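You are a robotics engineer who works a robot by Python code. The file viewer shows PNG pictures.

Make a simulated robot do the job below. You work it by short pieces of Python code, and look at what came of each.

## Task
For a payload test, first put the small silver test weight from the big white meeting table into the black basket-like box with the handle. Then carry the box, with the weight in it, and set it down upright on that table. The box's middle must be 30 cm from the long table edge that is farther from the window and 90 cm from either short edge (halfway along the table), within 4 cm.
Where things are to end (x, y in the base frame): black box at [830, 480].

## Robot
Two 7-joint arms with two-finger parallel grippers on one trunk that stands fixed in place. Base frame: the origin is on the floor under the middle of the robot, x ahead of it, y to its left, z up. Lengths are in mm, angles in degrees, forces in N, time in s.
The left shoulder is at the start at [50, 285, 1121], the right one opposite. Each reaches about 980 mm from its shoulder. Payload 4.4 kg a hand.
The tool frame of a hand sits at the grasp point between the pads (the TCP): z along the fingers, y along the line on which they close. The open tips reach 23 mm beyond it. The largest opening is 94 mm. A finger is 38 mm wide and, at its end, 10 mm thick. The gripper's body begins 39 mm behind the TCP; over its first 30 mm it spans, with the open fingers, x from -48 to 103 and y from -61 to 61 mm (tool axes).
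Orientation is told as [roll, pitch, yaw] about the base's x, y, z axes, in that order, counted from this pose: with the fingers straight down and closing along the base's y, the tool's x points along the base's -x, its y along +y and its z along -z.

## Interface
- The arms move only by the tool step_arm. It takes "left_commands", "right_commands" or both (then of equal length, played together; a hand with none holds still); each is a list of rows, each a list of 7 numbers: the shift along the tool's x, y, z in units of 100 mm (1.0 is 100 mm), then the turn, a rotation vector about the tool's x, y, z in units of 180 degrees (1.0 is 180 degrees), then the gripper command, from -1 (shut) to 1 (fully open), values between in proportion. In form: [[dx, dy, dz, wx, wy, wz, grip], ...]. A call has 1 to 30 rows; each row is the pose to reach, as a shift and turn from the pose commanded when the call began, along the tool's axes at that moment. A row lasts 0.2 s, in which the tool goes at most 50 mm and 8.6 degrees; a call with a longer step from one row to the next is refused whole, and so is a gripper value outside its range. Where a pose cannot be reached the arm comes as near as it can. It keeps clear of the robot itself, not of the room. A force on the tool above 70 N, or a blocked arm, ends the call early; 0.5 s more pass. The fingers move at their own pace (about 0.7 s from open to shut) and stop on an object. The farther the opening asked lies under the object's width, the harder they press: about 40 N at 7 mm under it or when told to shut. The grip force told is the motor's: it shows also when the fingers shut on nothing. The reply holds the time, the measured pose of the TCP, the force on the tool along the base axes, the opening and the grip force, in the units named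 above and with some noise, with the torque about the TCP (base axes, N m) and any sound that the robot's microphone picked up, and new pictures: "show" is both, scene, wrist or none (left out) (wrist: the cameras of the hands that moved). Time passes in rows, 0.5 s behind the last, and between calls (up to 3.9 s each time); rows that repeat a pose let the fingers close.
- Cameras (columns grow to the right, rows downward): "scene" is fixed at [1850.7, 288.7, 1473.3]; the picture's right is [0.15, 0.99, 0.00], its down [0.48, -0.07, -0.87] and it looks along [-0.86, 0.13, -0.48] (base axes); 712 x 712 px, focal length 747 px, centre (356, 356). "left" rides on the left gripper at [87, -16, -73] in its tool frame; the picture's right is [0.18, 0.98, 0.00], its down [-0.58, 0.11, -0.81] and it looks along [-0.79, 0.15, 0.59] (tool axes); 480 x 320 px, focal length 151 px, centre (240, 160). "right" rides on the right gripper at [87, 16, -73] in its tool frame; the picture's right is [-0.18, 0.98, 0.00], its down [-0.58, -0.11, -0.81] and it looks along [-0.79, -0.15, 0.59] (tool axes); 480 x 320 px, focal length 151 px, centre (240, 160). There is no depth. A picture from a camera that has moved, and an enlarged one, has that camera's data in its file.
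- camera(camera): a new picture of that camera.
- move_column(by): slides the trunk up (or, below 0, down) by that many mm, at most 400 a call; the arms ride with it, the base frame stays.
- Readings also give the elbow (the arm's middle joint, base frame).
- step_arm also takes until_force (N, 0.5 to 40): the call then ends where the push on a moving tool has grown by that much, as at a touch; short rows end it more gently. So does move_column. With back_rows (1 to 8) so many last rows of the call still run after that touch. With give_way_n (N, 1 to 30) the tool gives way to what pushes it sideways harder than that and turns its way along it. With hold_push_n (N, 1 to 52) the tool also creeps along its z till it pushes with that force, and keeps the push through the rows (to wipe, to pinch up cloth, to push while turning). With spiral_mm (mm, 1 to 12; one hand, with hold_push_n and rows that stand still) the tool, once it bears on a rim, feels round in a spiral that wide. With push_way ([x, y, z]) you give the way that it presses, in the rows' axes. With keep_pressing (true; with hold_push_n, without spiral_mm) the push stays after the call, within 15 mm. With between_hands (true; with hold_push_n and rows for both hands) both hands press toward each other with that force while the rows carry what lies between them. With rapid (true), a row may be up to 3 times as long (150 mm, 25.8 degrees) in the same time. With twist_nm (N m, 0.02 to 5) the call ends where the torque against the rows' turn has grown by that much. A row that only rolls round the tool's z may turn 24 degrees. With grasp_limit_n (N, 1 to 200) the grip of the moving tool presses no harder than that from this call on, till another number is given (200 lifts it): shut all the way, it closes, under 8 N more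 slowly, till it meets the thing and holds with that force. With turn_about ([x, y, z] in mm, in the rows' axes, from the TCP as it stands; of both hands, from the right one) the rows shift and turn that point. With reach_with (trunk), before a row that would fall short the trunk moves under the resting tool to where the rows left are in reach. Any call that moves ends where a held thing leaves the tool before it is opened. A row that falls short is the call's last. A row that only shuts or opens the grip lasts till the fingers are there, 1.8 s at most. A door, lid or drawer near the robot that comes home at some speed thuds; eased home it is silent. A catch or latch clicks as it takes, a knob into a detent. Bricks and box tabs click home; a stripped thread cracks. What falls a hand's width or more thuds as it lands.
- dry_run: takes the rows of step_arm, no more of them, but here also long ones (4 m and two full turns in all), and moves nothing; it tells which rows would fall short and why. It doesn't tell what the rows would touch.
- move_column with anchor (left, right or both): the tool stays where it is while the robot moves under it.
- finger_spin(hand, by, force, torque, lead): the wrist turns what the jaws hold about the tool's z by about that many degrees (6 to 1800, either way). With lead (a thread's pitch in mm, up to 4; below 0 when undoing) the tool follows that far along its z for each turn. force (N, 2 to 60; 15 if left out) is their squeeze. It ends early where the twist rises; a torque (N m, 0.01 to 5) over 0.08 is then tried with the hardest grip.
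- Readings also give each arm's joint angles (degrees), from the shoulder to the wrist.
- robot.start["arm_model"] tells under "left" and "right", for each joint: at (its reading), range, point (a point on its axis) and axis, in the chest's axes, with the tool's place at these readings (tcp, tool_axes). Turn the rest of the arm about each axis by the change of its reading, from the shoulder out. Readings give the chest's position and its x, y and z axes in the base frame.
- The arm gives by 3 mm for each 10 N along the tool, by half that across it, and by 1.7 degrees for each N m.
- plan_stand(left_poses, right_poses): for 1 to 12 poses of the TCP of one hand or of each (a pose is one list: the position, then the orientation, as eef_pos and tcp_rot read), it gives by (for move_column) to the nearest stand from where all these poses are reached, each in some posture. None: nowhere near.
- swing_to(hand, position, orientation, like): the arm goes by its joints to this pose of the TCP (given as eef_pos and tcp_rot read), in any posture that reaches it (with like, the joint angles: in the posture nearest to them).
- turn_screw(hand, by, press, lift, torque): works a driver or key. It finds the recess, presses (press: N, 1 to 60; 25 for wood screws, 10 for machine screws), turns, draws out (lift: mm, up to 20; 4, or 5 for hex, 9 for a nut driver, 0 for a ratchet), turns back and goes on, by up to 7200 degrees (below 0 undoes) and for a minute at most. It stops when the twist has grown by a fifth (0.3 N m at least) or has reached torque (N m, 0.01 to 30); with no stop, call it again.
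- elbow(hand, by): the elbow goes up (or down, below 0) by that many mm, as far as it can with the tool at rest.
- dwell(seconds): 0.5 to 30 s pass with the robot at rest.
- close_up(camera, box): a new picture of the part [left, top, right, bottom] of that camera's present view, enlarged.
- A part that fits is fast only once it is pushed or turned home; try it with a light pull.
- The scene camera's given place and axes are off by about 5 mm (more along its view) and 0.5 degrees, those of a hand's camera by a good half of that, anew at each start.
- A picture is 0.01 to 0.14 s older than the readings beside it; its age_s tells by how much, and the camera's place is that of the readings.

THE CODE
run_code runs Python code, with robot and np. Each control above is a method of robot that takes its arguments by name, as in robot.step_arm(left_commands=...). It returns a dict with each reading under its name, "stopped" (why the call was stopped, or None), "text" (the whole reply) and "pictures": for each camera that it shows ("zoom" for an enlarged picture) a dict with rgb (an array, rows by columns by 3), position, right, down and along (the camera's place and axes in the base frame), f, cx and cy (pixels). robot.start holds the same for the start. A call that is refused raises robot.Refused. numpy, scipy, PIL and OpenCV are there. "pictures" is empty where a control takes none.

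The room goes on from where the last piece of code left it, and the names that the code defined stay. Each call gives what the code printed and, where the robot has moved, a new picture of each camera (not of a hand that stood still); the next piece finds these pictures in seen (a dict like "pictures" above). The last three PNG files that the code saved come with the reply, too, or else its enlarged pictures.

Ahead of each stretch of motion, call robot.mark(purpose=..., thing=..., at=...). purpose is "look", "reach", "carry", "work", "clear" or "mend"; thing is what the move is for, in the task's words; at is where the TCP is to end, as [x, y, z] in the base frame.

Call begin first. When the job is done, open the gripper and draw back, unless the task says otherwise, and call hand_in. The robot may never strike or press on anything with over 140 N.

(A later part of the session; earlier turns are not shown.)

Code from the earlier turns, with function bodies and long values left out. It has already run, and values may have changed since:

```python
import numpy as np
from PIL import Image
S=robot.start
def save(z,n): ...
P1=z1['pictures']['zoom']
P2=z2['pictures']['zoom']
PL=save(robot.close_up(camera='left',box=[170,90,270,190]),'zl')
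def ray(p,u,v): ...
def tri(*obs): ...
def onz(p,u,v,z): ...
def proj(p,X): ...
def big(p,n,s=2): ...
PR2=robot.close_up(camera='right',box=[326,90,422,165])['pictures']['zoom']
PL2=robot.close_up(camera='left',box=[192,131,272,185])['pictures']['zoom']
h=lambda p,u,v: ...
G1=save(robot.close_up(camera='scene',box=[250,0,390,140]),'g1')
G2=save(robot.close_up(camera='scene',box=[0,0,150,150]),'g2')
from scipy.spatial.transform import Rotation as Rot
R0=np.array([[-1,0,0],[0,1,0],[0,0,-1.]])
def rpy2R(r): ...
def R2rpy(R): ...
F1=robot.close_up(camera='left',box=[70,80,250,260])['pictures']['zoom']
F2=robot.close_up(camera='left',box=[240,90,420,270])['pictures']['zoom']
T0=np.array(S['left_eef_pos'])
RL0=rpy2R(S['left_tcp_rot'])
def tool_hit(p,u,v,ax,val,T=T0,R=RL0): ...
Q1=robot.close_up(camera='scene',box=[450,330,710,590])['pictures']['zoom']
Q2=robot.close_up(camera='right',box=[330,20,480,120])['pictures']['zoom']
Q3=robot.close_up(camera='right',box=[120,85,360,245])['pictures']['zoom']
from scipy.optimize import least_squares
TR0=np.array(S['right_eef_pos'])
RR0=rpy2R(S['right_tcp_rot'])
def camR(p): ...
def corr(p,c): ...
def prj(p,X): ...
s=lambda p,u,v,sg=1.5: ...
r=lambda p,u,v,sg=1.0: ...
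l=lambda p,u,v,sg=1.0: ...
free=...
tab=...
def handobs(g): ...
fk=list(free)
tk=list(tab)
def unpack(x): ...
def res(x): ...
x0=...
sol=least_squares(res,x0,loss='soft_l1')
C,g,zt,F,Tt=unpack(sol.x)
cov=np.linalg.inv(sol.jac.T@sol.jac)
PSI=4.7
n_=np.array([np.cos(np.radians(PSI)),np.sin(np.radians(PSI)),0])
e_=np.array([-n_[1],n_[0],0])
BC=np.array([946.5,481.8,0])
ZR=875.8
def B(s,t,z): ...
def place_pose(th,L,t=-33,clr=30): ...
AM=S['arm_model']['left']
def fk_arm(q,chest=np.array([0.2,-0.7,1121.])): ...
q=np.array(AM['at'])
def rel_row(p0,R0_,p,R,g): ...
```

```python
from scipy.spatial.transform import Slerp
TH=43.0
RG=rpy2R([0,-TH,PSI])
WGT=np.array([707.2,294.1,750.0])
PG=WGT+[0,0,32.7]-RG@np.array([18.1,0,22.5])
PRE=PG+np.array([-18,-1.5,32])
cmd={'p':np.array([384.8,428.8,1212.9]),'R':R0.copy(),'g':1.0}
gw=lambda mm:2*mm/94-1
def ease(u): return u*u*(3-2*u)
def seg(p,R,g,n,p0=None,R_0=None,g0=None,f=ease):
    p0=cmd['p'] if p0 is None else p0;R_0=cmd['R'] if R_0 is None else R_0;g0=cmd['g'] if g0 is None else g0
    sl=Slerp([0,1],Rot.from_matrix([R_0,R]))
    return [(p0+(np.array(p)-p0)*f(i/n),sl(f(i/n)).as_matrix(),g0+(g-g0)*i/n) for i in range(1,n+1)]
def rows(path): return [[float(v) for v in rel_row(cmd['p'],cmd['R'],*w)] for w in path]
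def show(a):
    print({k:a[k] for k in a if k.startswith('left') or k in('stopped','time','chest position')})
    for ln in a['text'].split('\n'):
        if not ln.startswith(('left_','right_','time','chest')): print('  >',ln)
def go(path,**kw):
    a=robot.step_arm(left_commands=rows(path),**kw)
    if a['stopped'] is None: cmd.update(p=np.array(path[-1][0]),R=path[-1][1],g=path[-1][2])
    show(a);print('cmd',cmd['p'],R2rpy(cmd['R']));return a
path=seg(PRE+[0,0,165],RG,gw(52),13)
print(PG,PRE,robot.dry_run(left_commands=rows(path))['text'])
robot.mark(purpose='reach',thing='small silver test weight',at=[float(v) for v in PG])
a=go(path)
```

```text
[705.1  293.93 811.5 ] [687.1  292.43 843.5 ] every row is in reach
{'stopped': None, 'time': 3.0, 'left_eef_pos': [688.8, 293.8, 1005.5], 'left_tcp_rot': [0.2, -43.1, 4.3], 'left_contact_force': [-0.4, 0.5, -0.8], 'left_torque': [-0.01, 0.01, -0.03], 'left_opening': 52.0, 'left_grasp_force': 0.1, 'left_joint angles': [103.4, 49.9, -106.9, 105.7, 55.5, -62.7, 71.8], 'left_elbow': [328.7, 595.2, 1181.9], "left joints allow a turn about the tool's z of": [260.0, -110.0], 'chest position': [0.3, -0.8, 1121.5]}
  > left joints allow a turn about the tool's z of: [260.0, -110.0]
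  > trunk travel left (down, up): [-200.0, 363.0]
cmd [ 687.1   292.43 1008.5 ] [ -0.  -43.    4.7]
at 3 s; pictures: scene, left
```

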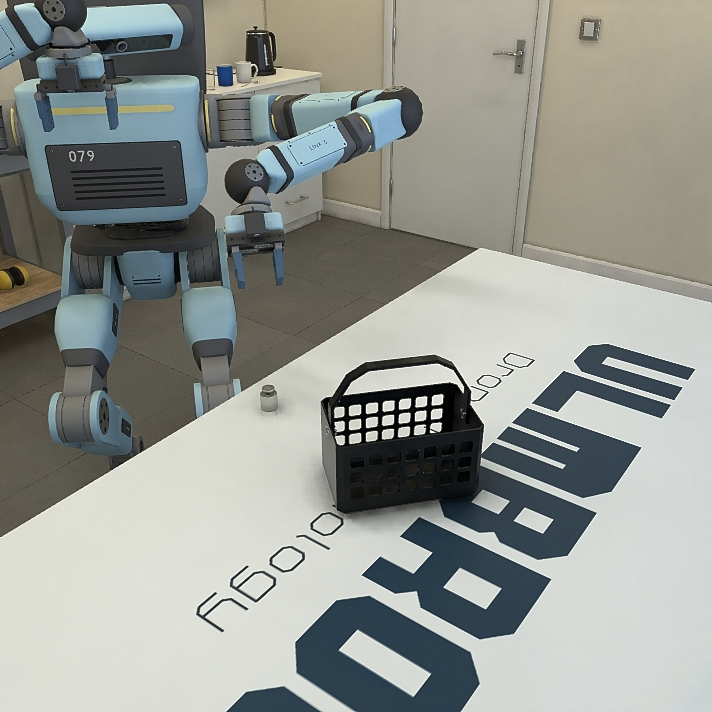

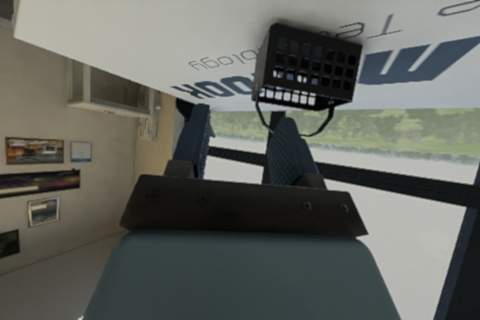

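```python
a_pre=a
RC=robot.camera(camera='right')['pictures']['right'];big(RC,'a')
Tn=np.array(a['left_eef_pos']);Rn=rpy2R(a['left_tcp_rot'])
for X in ([0,0,0],[87,-16,-73],[0,0,-162],[-48,0,-60]): print(X,proj(RC,Tn+Rn@np.array(X)))
LC=seen['left'];print(Rn.T@(np.array(LC['position'])-Tn))
HZ=robot.close_up(camera='scene',box=[190,150,330,290])['pictures']['zoom'];Image.fromarray(HZ['rgb']).save('b.png')
RZ=robot.close_up(camera='right',box=[340,40,480,180])['pictures']['zoom'];big(RZ,'c')
```

```text
[0, 0, 0] [371.8 110.1]
[87, -16, -73] [386.7  56.9]
[0, 0, -162] [456.1  94.9]
[-48, 0, -60] [392.9 131.3]
[ 87.5  -15.82 -75.64]
at 3 s; pictures: a.png, b.png, c.png
```

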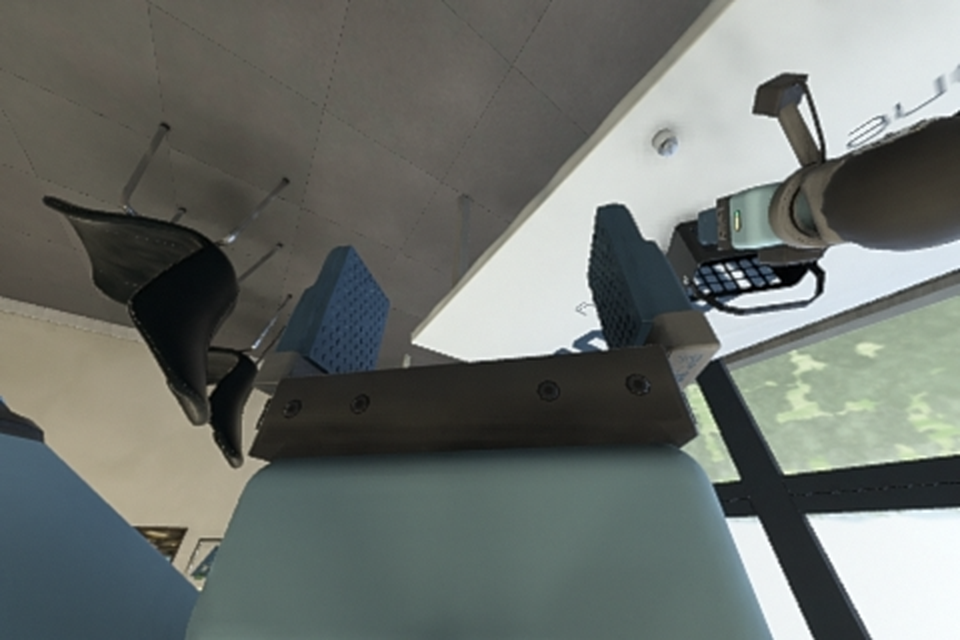

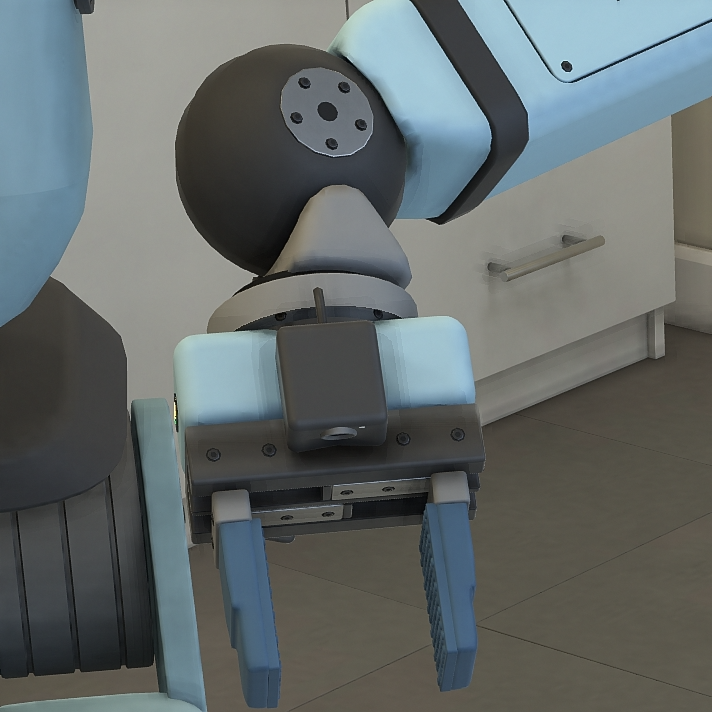

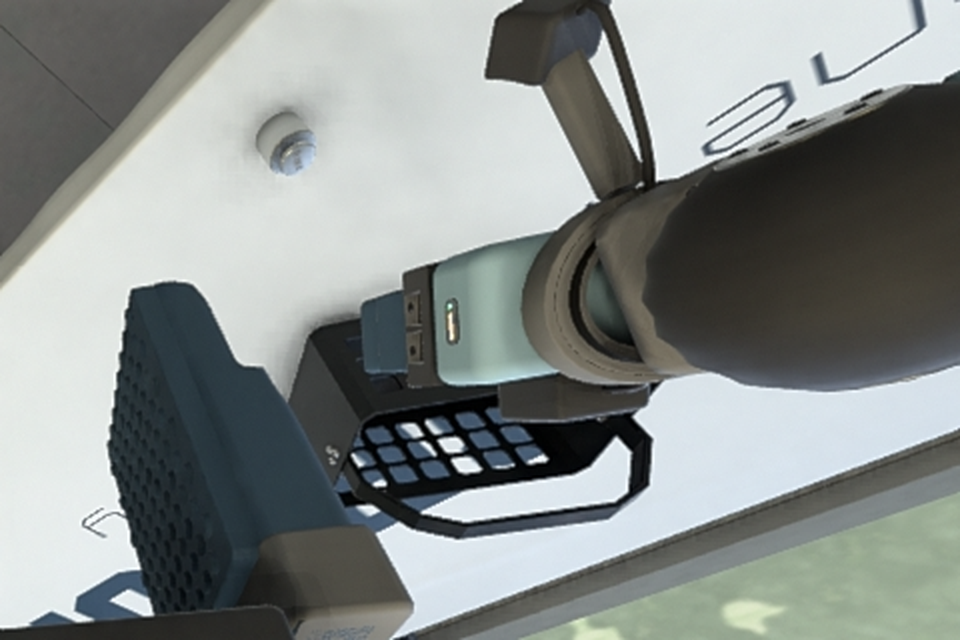

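```python
RZc=corr(RZ,C['r']);HZc=corr(HZ,C['s'])
for nm,uv,y in [('rail',(404,270),-47.5),('rail',(409,388),-47.5),('body',(437,265),-45),('body',(445,386),-45),('body',(553,232),-42),('body',(490,243),-42),('body',(560,376),-42),
  ('cam',(486,78),-33),('cam',(497,14),-33),('cam',(535,85),-33),('cam',(556,18),-33),('cam',(603,40),0),('brk',(542,88),-22),('brk',(600,198),-15),('brk',(640,165),0),('small',(499,418),-17),('small',(580,420),-17),('ring',(600,200),0),('ring',(620,385),0),('fing',(362,303),-36),('fing',(365,370),-36)]:
    print(nm,uv,tool_hit(RZc,*uv,1,y,Tn,Rn))
for X in ([-18.1,-26,22.5],[-18.1,26,22.5],[18.1,-26,22.5],[18.1,26,22.5],[-25.6,-39.2,-48],[-25.6,39.2,-48],[25.6,-47,-39],[25.6,47,-39],[-48,-15,-45],[-48,15,-45],[-48,-15,-85],[-48,15,-85]): print(X,prj(HZc,Tn+Rn@np.array(X)))
LZ=robot.close_up(camera='left',box=[230,10,380,150])['pictures']['zoom'];big(LZ,'a')
```

```text
rail (404, 270) [ 27.9 -47.5 -42.2]
rail (409, 388) [-25.4 -47.5 -40.9]
body (437, 265) [ 25.8 -45.  -61.6]
body (445, 386) [-25.6 -45.  -63.1]
body (553, 232) [  24.9  -42.  -120.4]
body (490, 243) [ 28.  -42.  -89.3]
body (560, 376) [ -24.3  -42.  -122.2]
cam (486, 78) [ 90.6 -33.  -75.5]
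cam (497, 14) [109.8 -33.  -82.5]
cam (535, 85) [  77.8  -33.  -100.2]
cam (556, 18) [  94.7  -33.  -110.2]
cam (603, 40) [ 91.5   0.  -82.6]
brk (542, 88) [ 79.4 -22.  -86.6]
brk (600, 198) [  34.6  -15.  -101.6]
brk (640, 165) [ 43.2   0.  -97.6]
small (499, 418) [-45.1 -17.  -49.5]
small (580, 420) [-45.2 -17.  -94.2]
ring (600, 200) [ 36.   -0.  -80.5]
ring (620, 385) [-34.9   0.  -88.8]
fing (362, 303) [ 19.7 -36.   21. ]
fing (365, 370) [-16.1 -36.   22.5]
[-18.1, -26, 22.5] [283.51 670.75]
[-18.1, 26, 22.5] [446.39 655.65]
[18.1, -26, 22.5] [281.62 709.5 ]
[18.1, 26, 22.5] [440.01 694.5 ]
[-25.6, -39.2, -48] [215.62 459.49]
[-25.6, 39.2, -48] [459.68 439.52]
[25.6, -47, -39] [195.1  548.79]
[25.6, 47, -39] [476.96 524.49]
[-48, -15, -45] [294.12 433.31]
[-48, 15, -45] [389.21 425.62]
[-48, -15, -85] [278.71 316.95]
[-48, 15, -85] [373.15 309.87]
at 3 s; pictures: a.png
```

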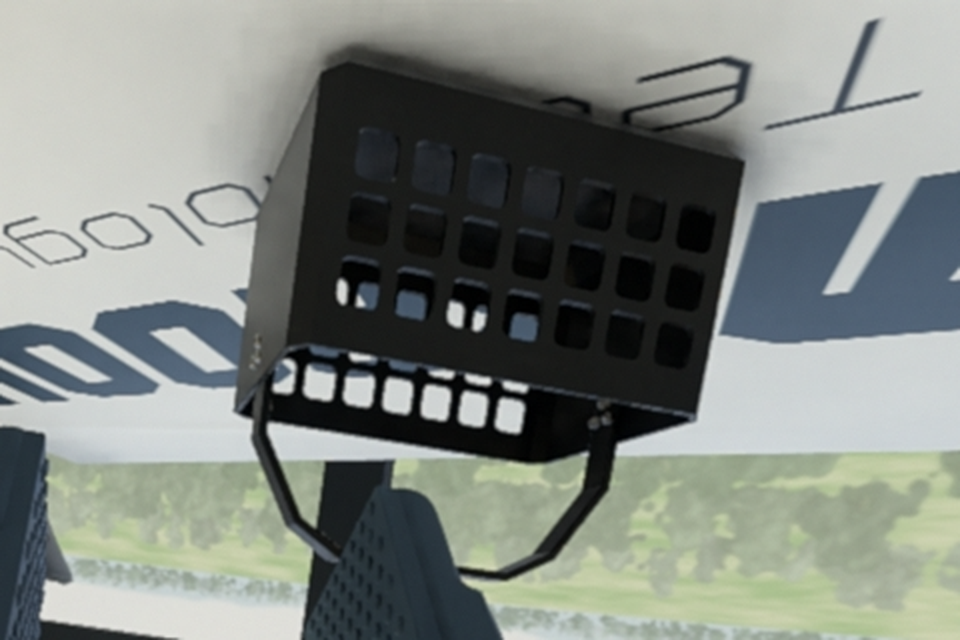

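```python
a=robot.move_column(by=-165);show(a)
print(a['right_eef_pos'],a['right_elbow'])
Tn=np.array(a['left_eef_pos']);Rn=rpy2R(a['left_tcp_rot'])
W1=robot.close_up(camera='scene',box=[208,310,328,430])['pictures']['zoom'];Image.fromarray(W1['rgb']).save('a.png')
W2=robot.close_up(camera='left',box=[165,20,345,160])['pictures']['zoom'];big(W2,'b')
print(prj(corr(W2,C['l']),WGT+[0,0,42])*2,prj(corr(W1,C['s']),WGT+[0,0,42]))
```

```text
{'stopped': None, 'time': 5.5, 'left_eef_pos': [686.2, 293.2, 840.1], 'left_tcp_rot': [0.2, -43.1, 4.4], 'left_contact_force': [-0.7, -0.2, 0.4], 'left_torque': [-0.01, -0.03, 0.01], 'left_opening': 52.0, 'left_grasp_force': 0.2, 'left_joint angles': [103.8, 49.9, -107.2, 105.9, 55.7, -62.7, 72.0], 'left_elbow': [331.1, 591.8, 1017.5], 'chest position': [0.9, 0.1, 955.2]}
  > trunk travel left (down, up): [-35.0, 528.0]
[510.4, 16.7, 1066.8] [454.1, -338.5, 1055.7]
[446.35 303.01] [356.71 460.99]
at 6 s; pictures: scene, right, left, a.png, b.png
```

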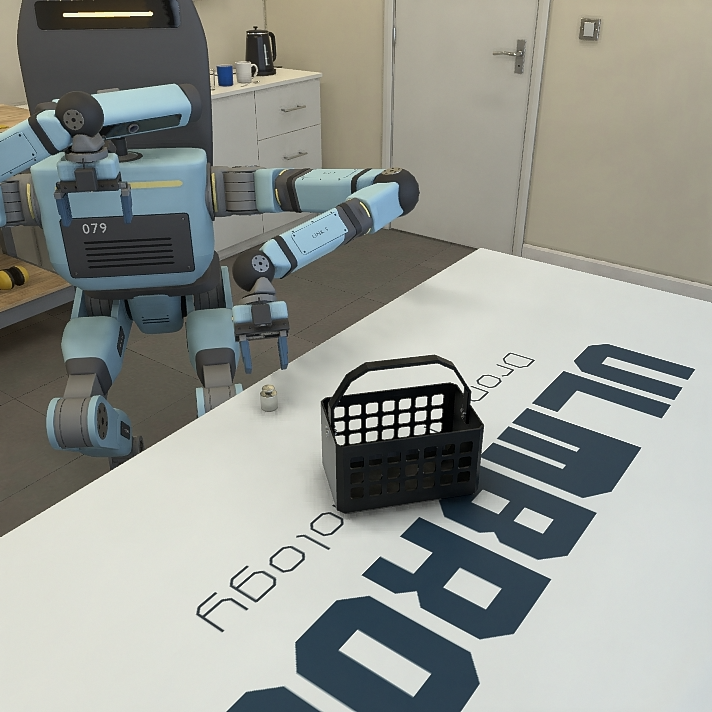

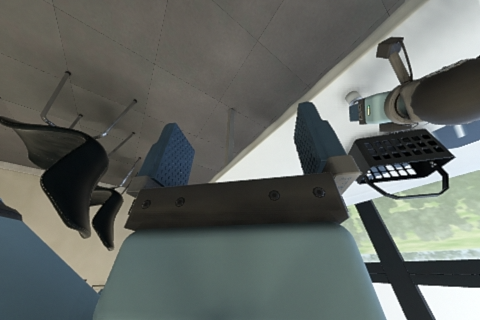

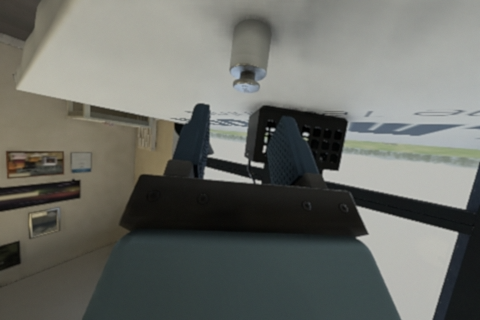

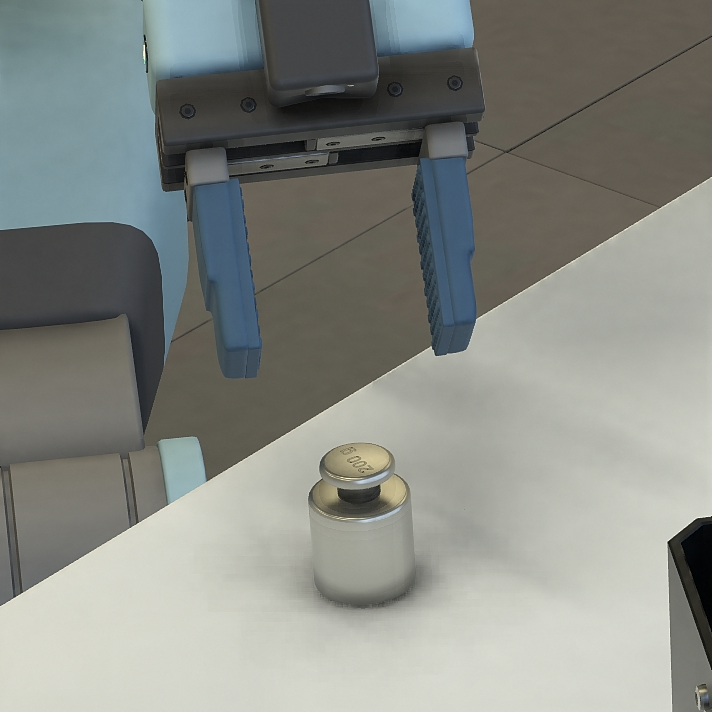

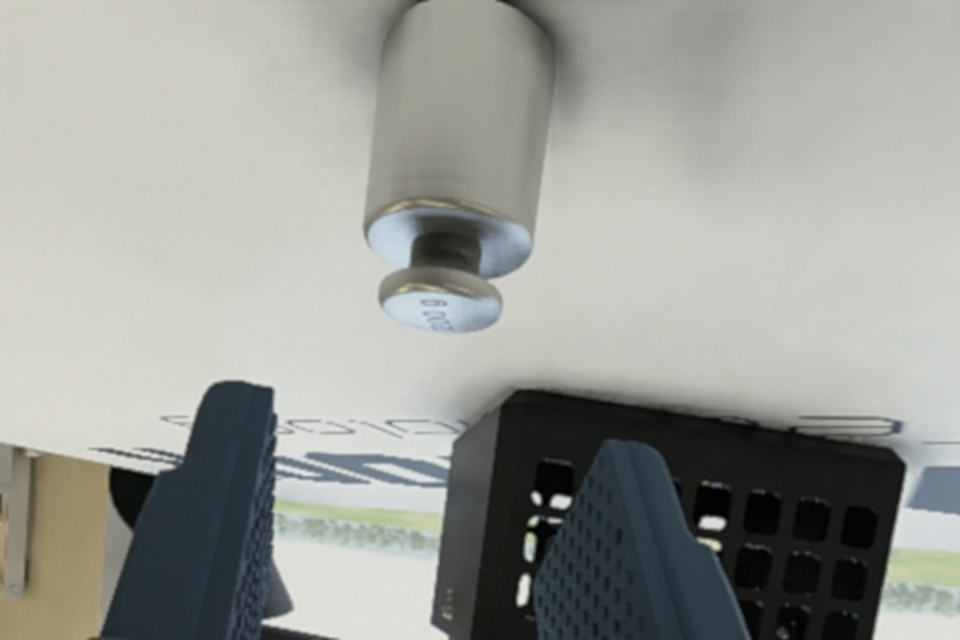

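```python
Fc=corr(F1,C['l'])
camT=RL0.T@(Fc['position']-T0);camM=RL0.T@np.array([Fc['right'],Fc['down'],Fc['along']]).T
print('cam in tool',camT,camM.T)
def lcam(p,T,R):
    q=dict(p);q['position']=T+R@camT;q['right'],q['down'],q['along']=(R@camM).T;return q
W1c=corr(W1,C['s']);W2c=lcam(W2,Tn,Rn)
mk=[([-25.63,-39.23,-48.04],(188,111)),([-25.63,-21.5,-48.04],(248,105)),([-25.63,21.5,-48.04],(395,89)),([-25.63,39.23,-48.04],(455,83)),([18.1,-26,22.5],(258,377)),([18.1,26,22.5],(436,355))]
dd=[]
for X,uv in mk:
    d=np.array(uv)-prj(W1c,Tn+Rn@np.array(X));dd.append(d);print(X,d)
for X,uv in (([18.1,-26,22.5],(272,389)),([18.1,26,22.5],(606,441))): print('wrist',uv,prj(W2c,Tn+Rn@np.array(X))*2)
off=np.mean(dd,0)
print('knob top (hand-relative)',tri((W1c,357-off[0],461-off[1]),(W2c,220,155.5)))
print('knob top (raw)',tri((W1c,357,461),(corr(W2,C['l']),220,155.5)))
W3=robot.close_up(camera='right',box=[320,70,410,130])['pictures']['zoom'];big(W3,'a')
print(prj(corr(W3,C['r']),WGT+[0,0,42])*2)
```

```text
cam in tool [ 82.57 -17.67 -70.03] [[ 0.18  0.98 -0.  ]
 [-0.58  0.11 -0.81]
 [-0.79  0.15  0.59]]
[-25.63, -39.23, -48.04] [ -1.53 -10.54]
[-25.63, -21.5, -48.04] [ -2.31 -10.11]
[-25.63, 21.5, -48.04] [ -1.4  -10.66]
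[-25.63, 39.23, -48.04] [ -1.09 -10.34]
[18.1, -26, 22.5] [-3.02 -6.97]
[18.1, 26, 22.5] [ 1.88 -8.62]
wrist (272, 389) [279.39 387.79]
wrist (606, 441) [602.67 439.15]
knob top (hand-relative) (array([708.1, 294.5, 789.2]), [0.1, 0.1])
knob top (raw) (array([709. , 293.9, 793. ]), [0.3, 0.3])
[420.68 366.03]
at 6 s; pictures: a.png
```

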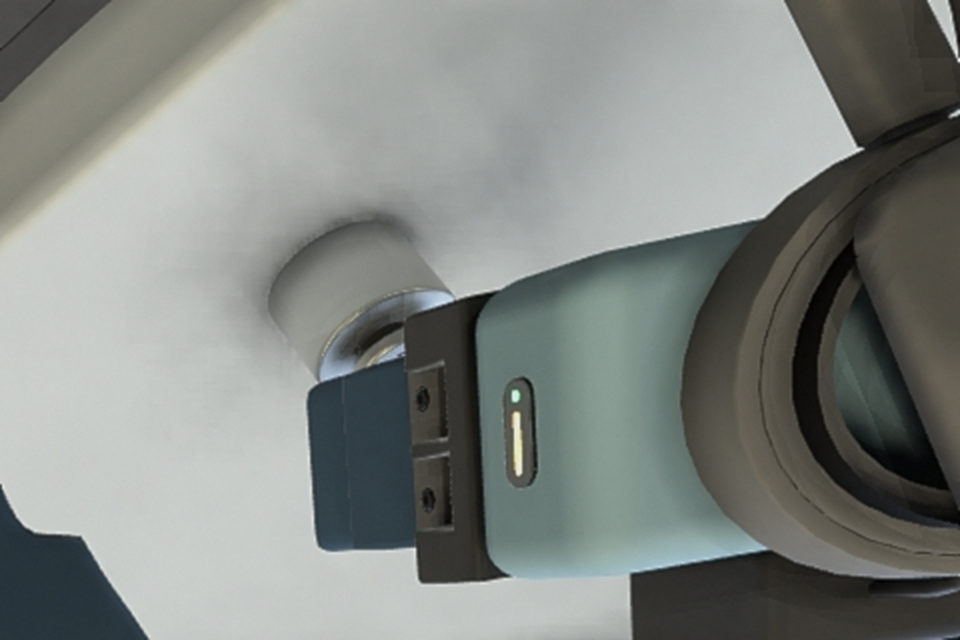

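```python
cmd['p']=Tn.copy()
PG=Tn+np.array([19.8,1.1,-31.6])
robot.mark(purpose='reach',thing='small silver test weight',at=[float(v) for v in PG])
a=go(seg(PG,RG,gw(40),4))
Tn=np.array(a['left_eef_pos']);Rn=rpy2R(a['left_tcp_rot'])
W1=robot.close_up(camera='scene',box=[223,335,313,425])['pictures']['zoom'];Image.fromarray(W1['rgb']).save('a.png')
W2=robot.close_up(camera='left',box=[175,55,310,160])['pictures']['zoom'];big(W2,'b')
```

```text
{'stopped': None, 'time': 6.6, 'left_eef_pos': [706.5, 295.3, 808.7], 'left_tcp_rot': [0.2, -42.9, 4.4], 'left_contact_force': [0.1, 0.4, 0.4], 'left_torque': [0.0, -0.02, -0.01], 'left_opening': 40.0, 'left_grasp_force': 0.1, 'left_joint angles': [100.3, 48.2, -107.4, 102.0, 53.4, -59.9, 72.1], 'left_elbow': [340.4, 585.8, 1001.4], "left joints allow a turn about the tool's z of": [260.0, -110.0], 'chest position': [0.9, 0.1, 955.1]}
  > left joints allow a turn about the tool's z of: [260.0, -110.0]
  > trunk travel left (down, up): [-35.0, 528.0]
cmd [706.  294.3 808.5] [ -0.  -43.    4.7]
at 7 s; pictures: scene, left, a.png, b.png
```

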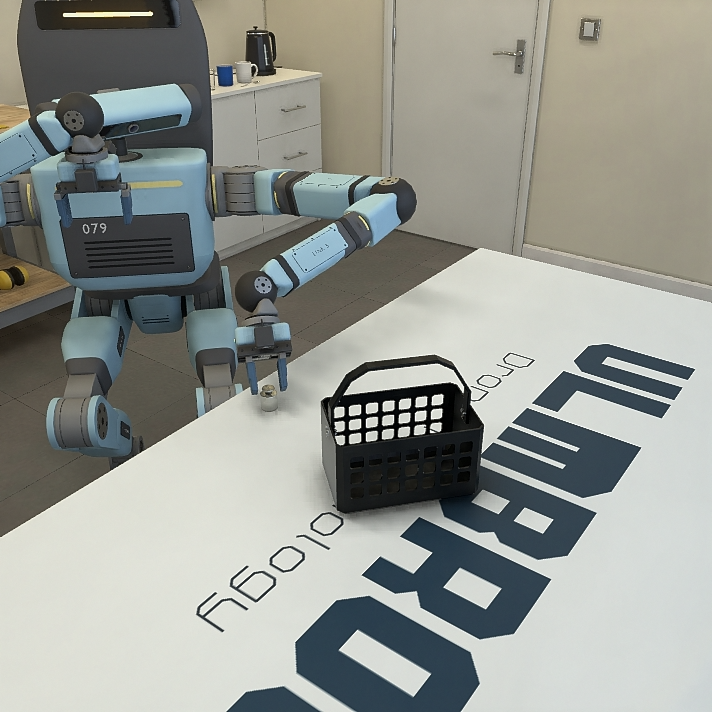

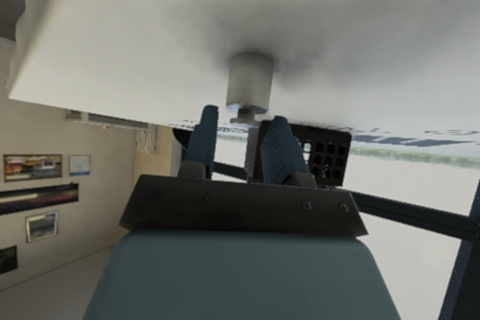

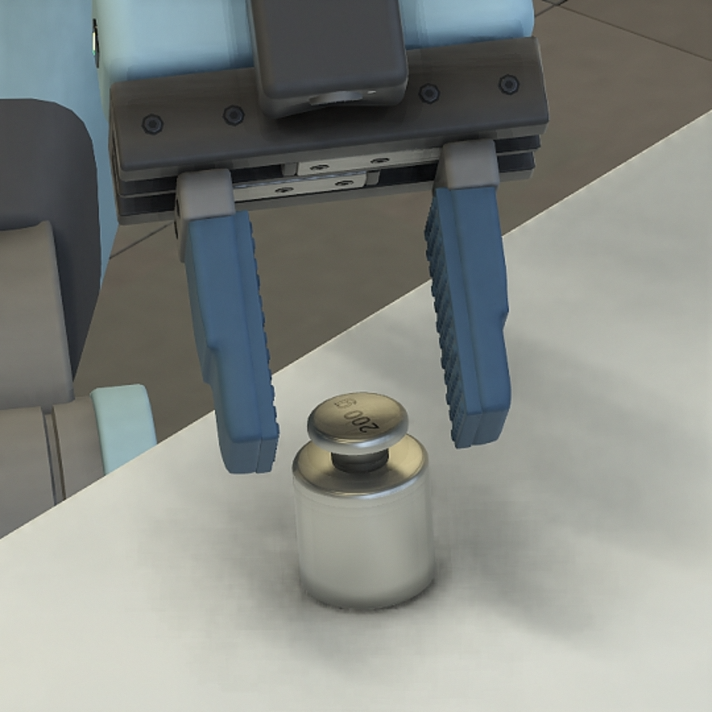

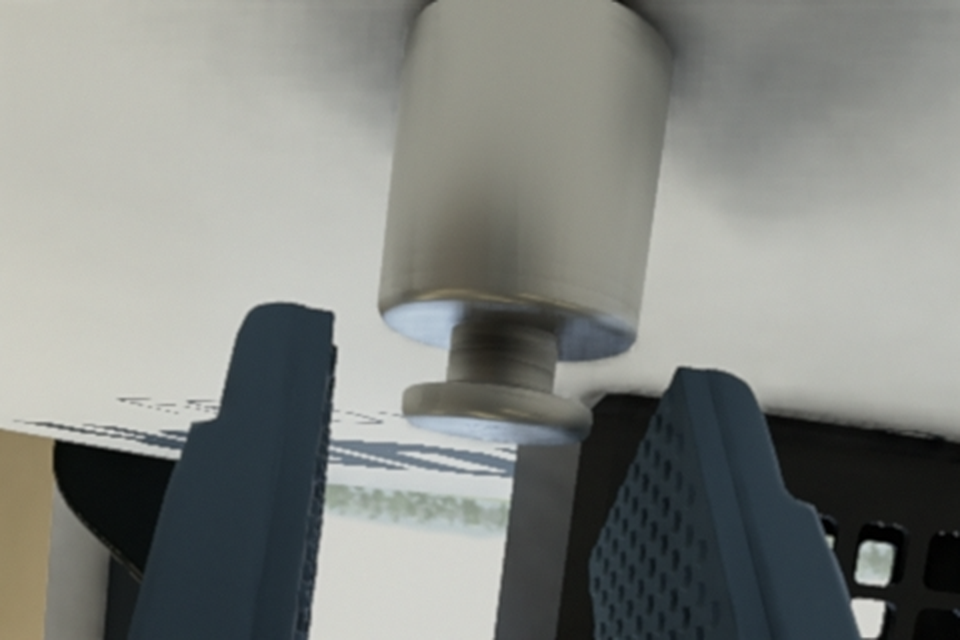

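```python
p1=cmd['p']+np.array([0,-1.0,0.6])
a=go([(p1,RG,gw(36)),(p1,RG,-1.0)],grasp_limit_n=25)
W1=robot.close_up(camera='scene',box=[223,335,313,425])['pictures']['zoom'];Image.fromarray(W1['rgb']).save('a.png')
W2=robot.close_up(camera='left',box=[175,55,310,160])['pictures']['zoom'];big(W2,'b')
```

```text
{'stopped': None, 'time': 7.7, 'left_eef_pos': [706.3, 295.5, 810.8], 'left_tcp_rot': [0.2, -42.9, 4.3], 'left_contact_force': [-0.3, -0.9, 0.1], 'left_torque': [0.03, 0.03, -0.02], 'left_opening': 22.0, 'left_grasp_force': 15.8, 'left_joint angles': [100.3, 48.1, -107.4, 101.9, 53.5, -59.9, 71.9], 'left_elbow': [341.3, 586.8, 1001.9], "left joints allow a turn about the tool's z of": [260.0, -110.0], 'chest position': [0.9, 0.1, 955.1]}
  > left joints allow a turn about the tool's z of: [260.0, -110.0]
  > trunk travel left (down, up): [-35.0, 528.0]
cmd [706.  293.3 809.1] [ -0.  -43.    4.7]
at 8 s; pictures: scene, left, a.png, b.png
```

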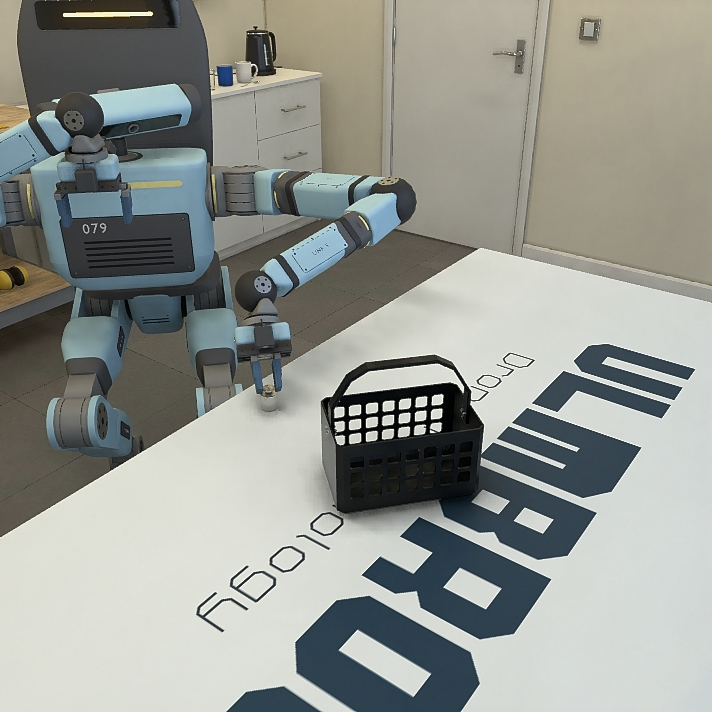

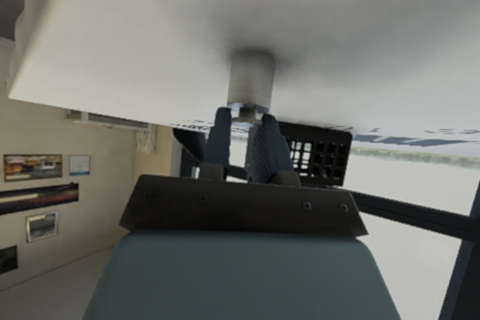

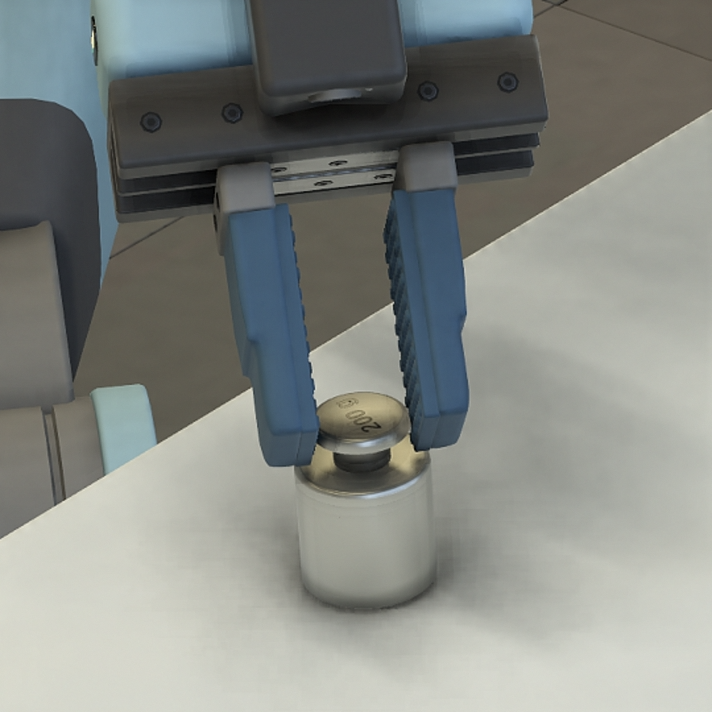

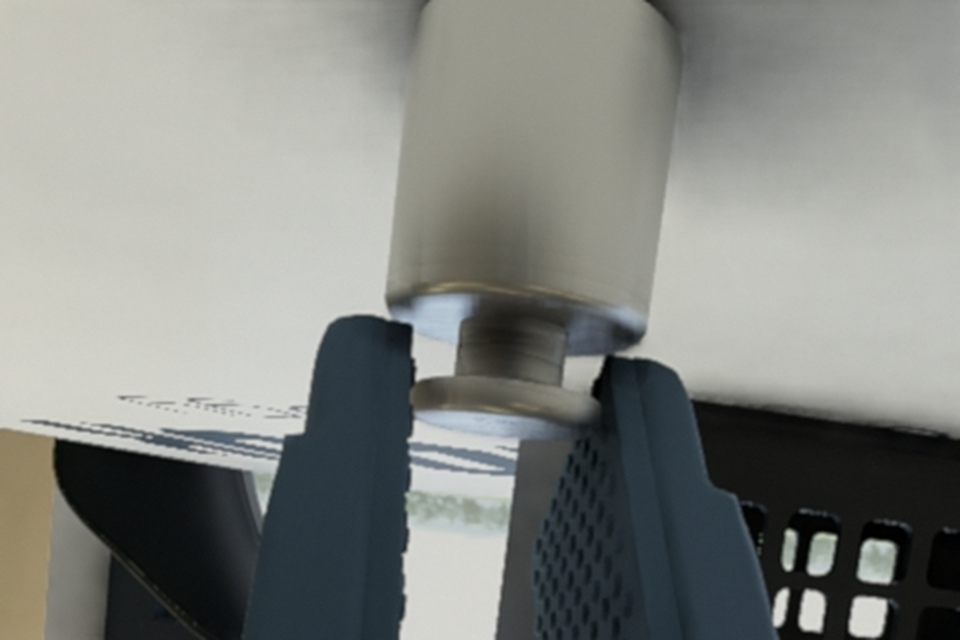

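```python
robot.mark(purpose='carry',thing='small silver test weight',at=[float(v) for v in place_pose(TH,82,-36,33)[0]])
a=go(seg(cmd['p']+np.array([2,3,25]),RG,-1.0,3,g0=-1.0))
Tn=np.array(a['left_eef_pos']);Rn=rpy2R(a['left_tcp_rot'])
W2=robot.close_up(camera='left',box=[175,55,310,160])['pictures']['zoom'];big(W2,'b')
P1c=corr(P1,C['s'])
def tobox(X): d=np.array(X)-BC;return np.array([d@n_,d@e_,d[2]])
def on_s(p,u,v,s):
    o,d=ray(p,u,v);return tobox(o+d*((s-(o-BC)@n_)/(d@n_)))
for uv in [(122,265),(172,172),(243,128),(494,101),(548,122),(600,205),(243,118),(494,91),(124,330),(594,315)]: print(uv,on_s(P1c,*uv,8))
for k,X in zip(fk,F):print(k,tobox(X))
im=P1['rgb'].astype(float);Image.fromarray(np.clip(255*(im/255)**0.45*1.3,0,255).astype(np.uint8)).save('a.png')
```

```text
{'stopped': None, 'time': 8.7, 'left_eef_pos': [709.7, 297.1, 834.6], 'left_tcp_rot': [0.2, -42.9, 4.3], 'left_contact_force': [-0.5, -0.5, -1.9], 'left_torque': [0.01, -0.01, 0.0], 'left_opening': 21.9, 'left_grasp_force': 23.7, 'left_joint angles': [103.2, 48.2, -107.4, 101.5, 56.8, -60.8, 69.8], 'left_elbow': [339.7, 586.9, 1015.7], "left joints allow a turn about the tool's z of": [260.0, -110.0], 'chest position': [1.1, -0.9, 952.7]}
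  > left joints allow a turn about the tool's z of: [260.0, -110.0]
  > trunk travel left (down, up): [-35.0, 528.0]
cmd [708.  296.3 834.1] [ -0.  -43.    4.7]
(122, 265) [  8.   -99.94 901.33]
(172, 172) [  8.   -79.21 941.58]
(243, 128) [  8.   -50.6  957.68]
(494, 101) [  8.    52.65 956.31]
(548, 122) [  8.   76.2 943.5]
(600, 205) [  8.   101.56 900.59]
(243, 118) [  8.   -50.62 962.19]
(494, 91) [  8.    52.41 960.91]
(124, 330) [  8.   -99.66 870.09]
(594, 315) [  8.   102.9  845.79]
knob [-253.92 -167.44  791.8 ]
A1 [ -57.21 -107.42  875.85]
A2 [ -64.89 -100.27  876.01]
B1 [-64.86 100.15 875.83]
B2 [-56.35 108.46 875.83]
C1 [ 58.51 107.87 875.86]
C2 [ 65.03  99.49 874.82]
bA [ -67.99 -100.36  761.86]
bB [-64.83 100.68 759.92]
H1n [  8.2  -50.67 962.3 ]
H2n [  4.97  54.05 959.79]
H1f [ -9.15 -51.18 961.98]
H2f [ -6.16  51.03 962.32]
at 9 s; pictures: scene, left, b.png, a.png
```

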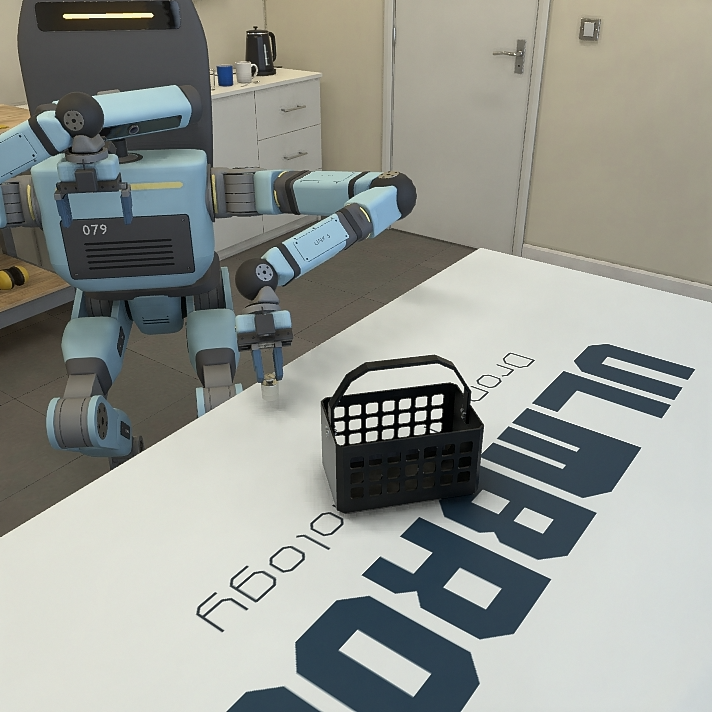

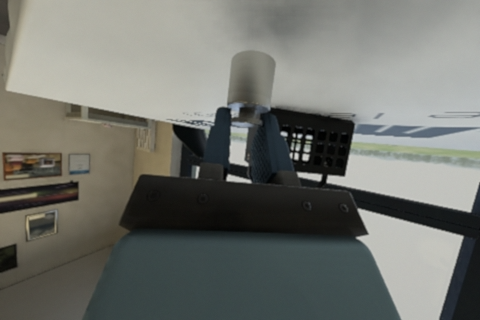

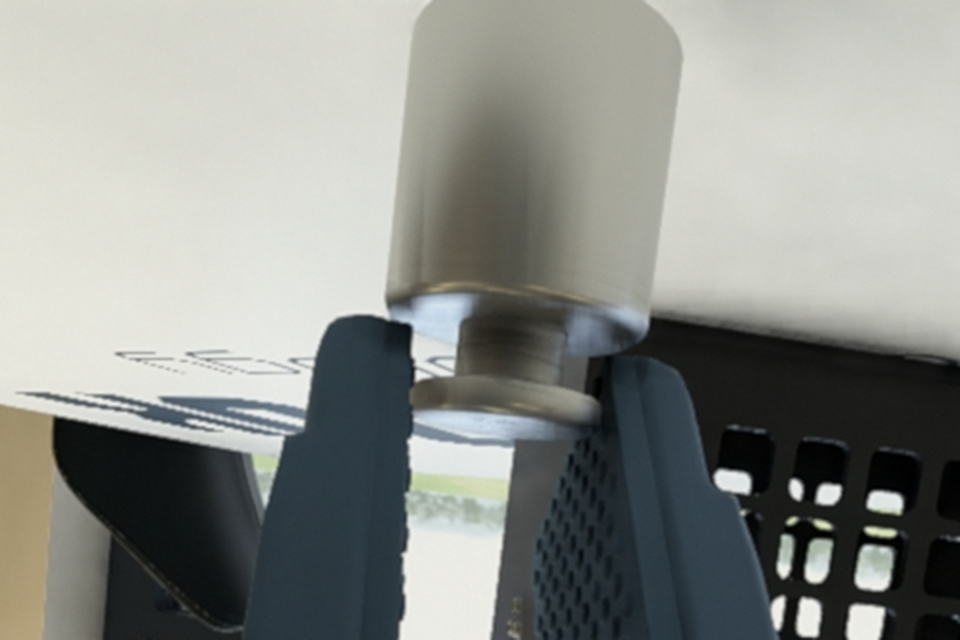

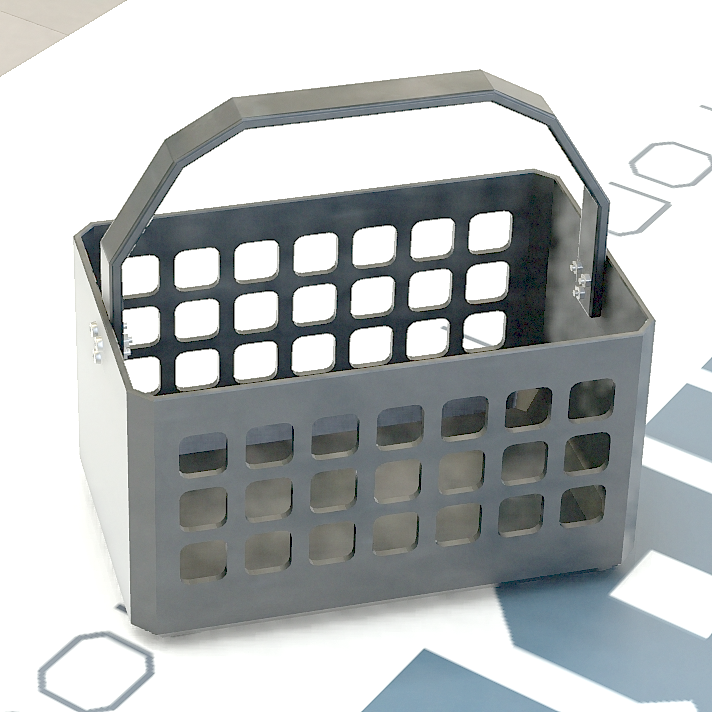

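```python
for uv in [(202,451),(270,442),(334,434)]: print('floor',on_s(P1c,*uv,-62))
print('wall bottom',on_s(P1c,156,626,65),on_s(P1c,610,568,65))
# box as points
def line(a,b,st=3): 
    a=np.array(a,float);b=np.array(b,float);n=int(np.linalg.norm(b-a)/st)+2;return [a+(b-a)*u for u in np.linspace(0,1,n)]
rim=[]
for (S_,T_,c) in ((62,105,7),(65,108,8)):
    o=[(-S_,-T_+c),(-S_,T_-c),(-S_+c,T_),(S_-c,T_),(S_,T_-c),(S_,-T_+c),(S_-c,-T_),(-S_+c,-T_)]
    for z in list(np.arange(875.8,760,-8)):
        for i in range(8): rim+=line(o[i]+(z,),o[(i+1)%8]+(z,),4)
han=[]
for prof in ([(-100,846),(-100,901),(-79,941.5),(-51,957),(52,957),(78,942),(100,901),(100,846)],[(-105,846),(-105,902),(-82,945),(-51,962),(52,962),(82,945),(105,902),(105,846)]):
    for s_ in (-8.5,0,8.5):
        for i in range(7): han+=line((s_,)+prof[i],(s_,)+prof[i+1])
han+=[np.array([s_,t_,z_]) for s_ in(-7,7) for t_ in(-94,94) for z_ in (852,868)]
rim=np.array([B(*p) for p in rim]);han=np.array([B(*p) for p in han])
def sd_box(P,lo,hi):
    lo=np.array(lo,float);hi=np.array(hi,float);q=np.abs(P-(lo+hi)/2)-(hi-lo)/2
    return np.linalg.norm(np.maximum(q,0),axis=1)+np.minimum(q.max(1),0)
def sd_cap(P,a,b,r):
    a=np.array(a,float);b=np.array(b,float);u=np.clip((P-a)@(b-a)/max((b-a)@(b-a),1e-9),0,1);return np.linalg.norm(P-a-np.outer(u,b-a),axis=1)-r
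def sd_cyl(P,r,z0,z1):
    q=np.c_[np.hypot(P[:,0],P[:,1])-r,np.abs(P[:,2]-(z0+z1)/2)-abs(z1-z0)/2];return np.linalg.norm(np.maximum(q,0),axis=1)+np.minimum(q.max(1),0)
def clear(p,R,op,pts,wgt=True):
    P=(pts-p)@R;o=op/2
    d={'fing':np.minimum(sd_box(P,(-19,o,-39),(19,o+15,23)),sd_box(P,(-19,-o-15,-39),(19,-o,23))),'rail':sd_box(P,(-26,-48,-59),(26,48,-39)),'body':sd_box(P,(-28,-49,-100),(28,49,-59)),
       'small':sd_box(P,(-48,-17,-94),(-28,17,-43)),'ring':sd_cyl(P,37,-120,-98),'ball':sd_cap(P,(0,0,-162),(0,0,-162),43),'brk':sd_cap(P,(35,-7,-108),(85,-16,-93),10),'cam':sd_box(P,(70,-36,-108),(110,4,-60))}
    if wgt:
        c=p+RG@np.array([18.1,0,22.5]);d['wgt']=sd_cyl(pts-c,15.7,-34,0)
    k=min(d,key=lambda k:d[k].min());return k,round(float(d[k].min()),1)
TT=-35
def rimpose(xr,zr): return B(-62,TT,ZR)-xr*RG[:,0]-zr*RG[:,2]
way=[(75,75),(66,52),(61,30),(50,5),(39,-18),(35,-40),(34,-60),(33,-80)]
for xr,zr in way:
    p=rimpose(xr,zr);w=p-162*RG[:,2]
    print((xr,zr),tobox(p),'rim',clear(p,RG,22,rim),'handle',clear(p,RG,22,han),'reach',round(np.linalg.norm(w-[50.5,284.5,955]),1))
```

```text
floor [-62.   -51.36 750.08]
floor [-62.   -19.66 749.65]
floor [-62.    10.49 748.98]
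wall bottom [  65.   -100.04  763.63] [ 65.    95.18 756.62]
(75, 75) [-58.3 -35.  981.8] rim ('wgt', 43.2) handle ('fing', 25.7) reach 759.6
(66, 52) [-49.19 -35.   958.84] rim ('wgt', 20.2) handle ('fing', 11.1) reach 764.5
(61, 30) [-37.85 -35.   939.34] rim ('wgt', 10.6) handle ('fing', 10.1) reach 772.8
(50, 5) [-28.84 -35.   913.56] rim ('wgt', 19.6) handle ('fing', 20.3) reach 778.7
(39, -18) [-21.2  -35.   889.23] rim ('fing', 20.0) handle ('small', 7.4) reach 784.2
(35, -40) [ -9.12 -35.   870.42] rim ('rail', 9.0) handle ('small', 10.4) reach 795.2
(34, -60) [  3.79 -35.   855.11] rim ('body', 6.0) handle ('body', 10.1) reach 807.5
(33, -80) [ 16.69 -35.   839.8 ] rim ('body', 5.0) handle ('body', 9.9) reach 820.1
at 9 s; pictures: none, as the robot has not moved
```

```python
def bez(pts,u):
    pts=[np.array(p,float) for p in pts]
    while len(pts)>1: pts=[a*(1-u)+b*u for a,b in zip(pts[:-1],pts[1:])]
    return pts[0]
E0=B(-72,TT,962)
ctrl=[cmd['p'],cmd['p']+[15,15,105],B(-150,TT-15,975),E0]
N=12
path=[(bez(ctrl,ease(i/N)),RG,-1.0) for i in range(1,N+1)]
print([clear(p,R,22,np.r_[rim,han]) for p,R,g in path][-5:],max(np.linalg.norm(a[0]-b[0]) for a,b in zip(path[1:],path[:-1])))
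print(robot.dry_run(left_commands=rows(path))['text'])
a=go(path)
Tn=np.array(a['left_eef_pos']);Rn=rpy2R(a['left_tcp_rot'])
V1=robot.close_up(camera='scene',box=[300,250,500,450])['pictures']['zoom'];Image.fromarray(V1['rgb']).save('a.png')
V2=robot.close_up(camera='left',box=[120,0,420,200])['pictures']['zoom'];big(V2,'b')
V3=robot.close_up(camera='right',box=[340,110,480,210])['pictures']['zoom'];big(V3,'c')
```

```text
[('wgt', 55.4), ('wgt', 36.7), ('wgt', 26.3), ('wgt', 24.1), ('wgt', 23.4)] 36.244608133923045
every row is in reach
{'stopped': None, 'time': 11.5, 'left_eef_pos': [876.5, 441.8, 964.0], 'left_tcp_rot': [0.2, -42.9, 4.3], 'left_contact_force': [0.4, -0.3, -2.1], 'left_torque': [-0.01, 0.0, -0.01], 'left_opening': 21.9, 'left_grasp_force': 23.5, 'left_joint angles': [104.7, 38.3, -99.7, 55.7, 82.2, -56.5, 25.9], 'left_elbow': [382.0, 528.2, 1039.3], "left joints allow a turn about the tool's z of": [190.0, -140.0], 'chest position': [0.4, 0.6, 954.7]}
  > left joints allow a turn about the tool's z of: [190.0, -140.0]
  > trunk travel left (down, up): [-35.0, 528.0]
cmd [877.61 441.02 962.  ] [ -0.  -43.    4.7]
at 12 s; pictures: scene, left, a.png, b.png, c.png
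```

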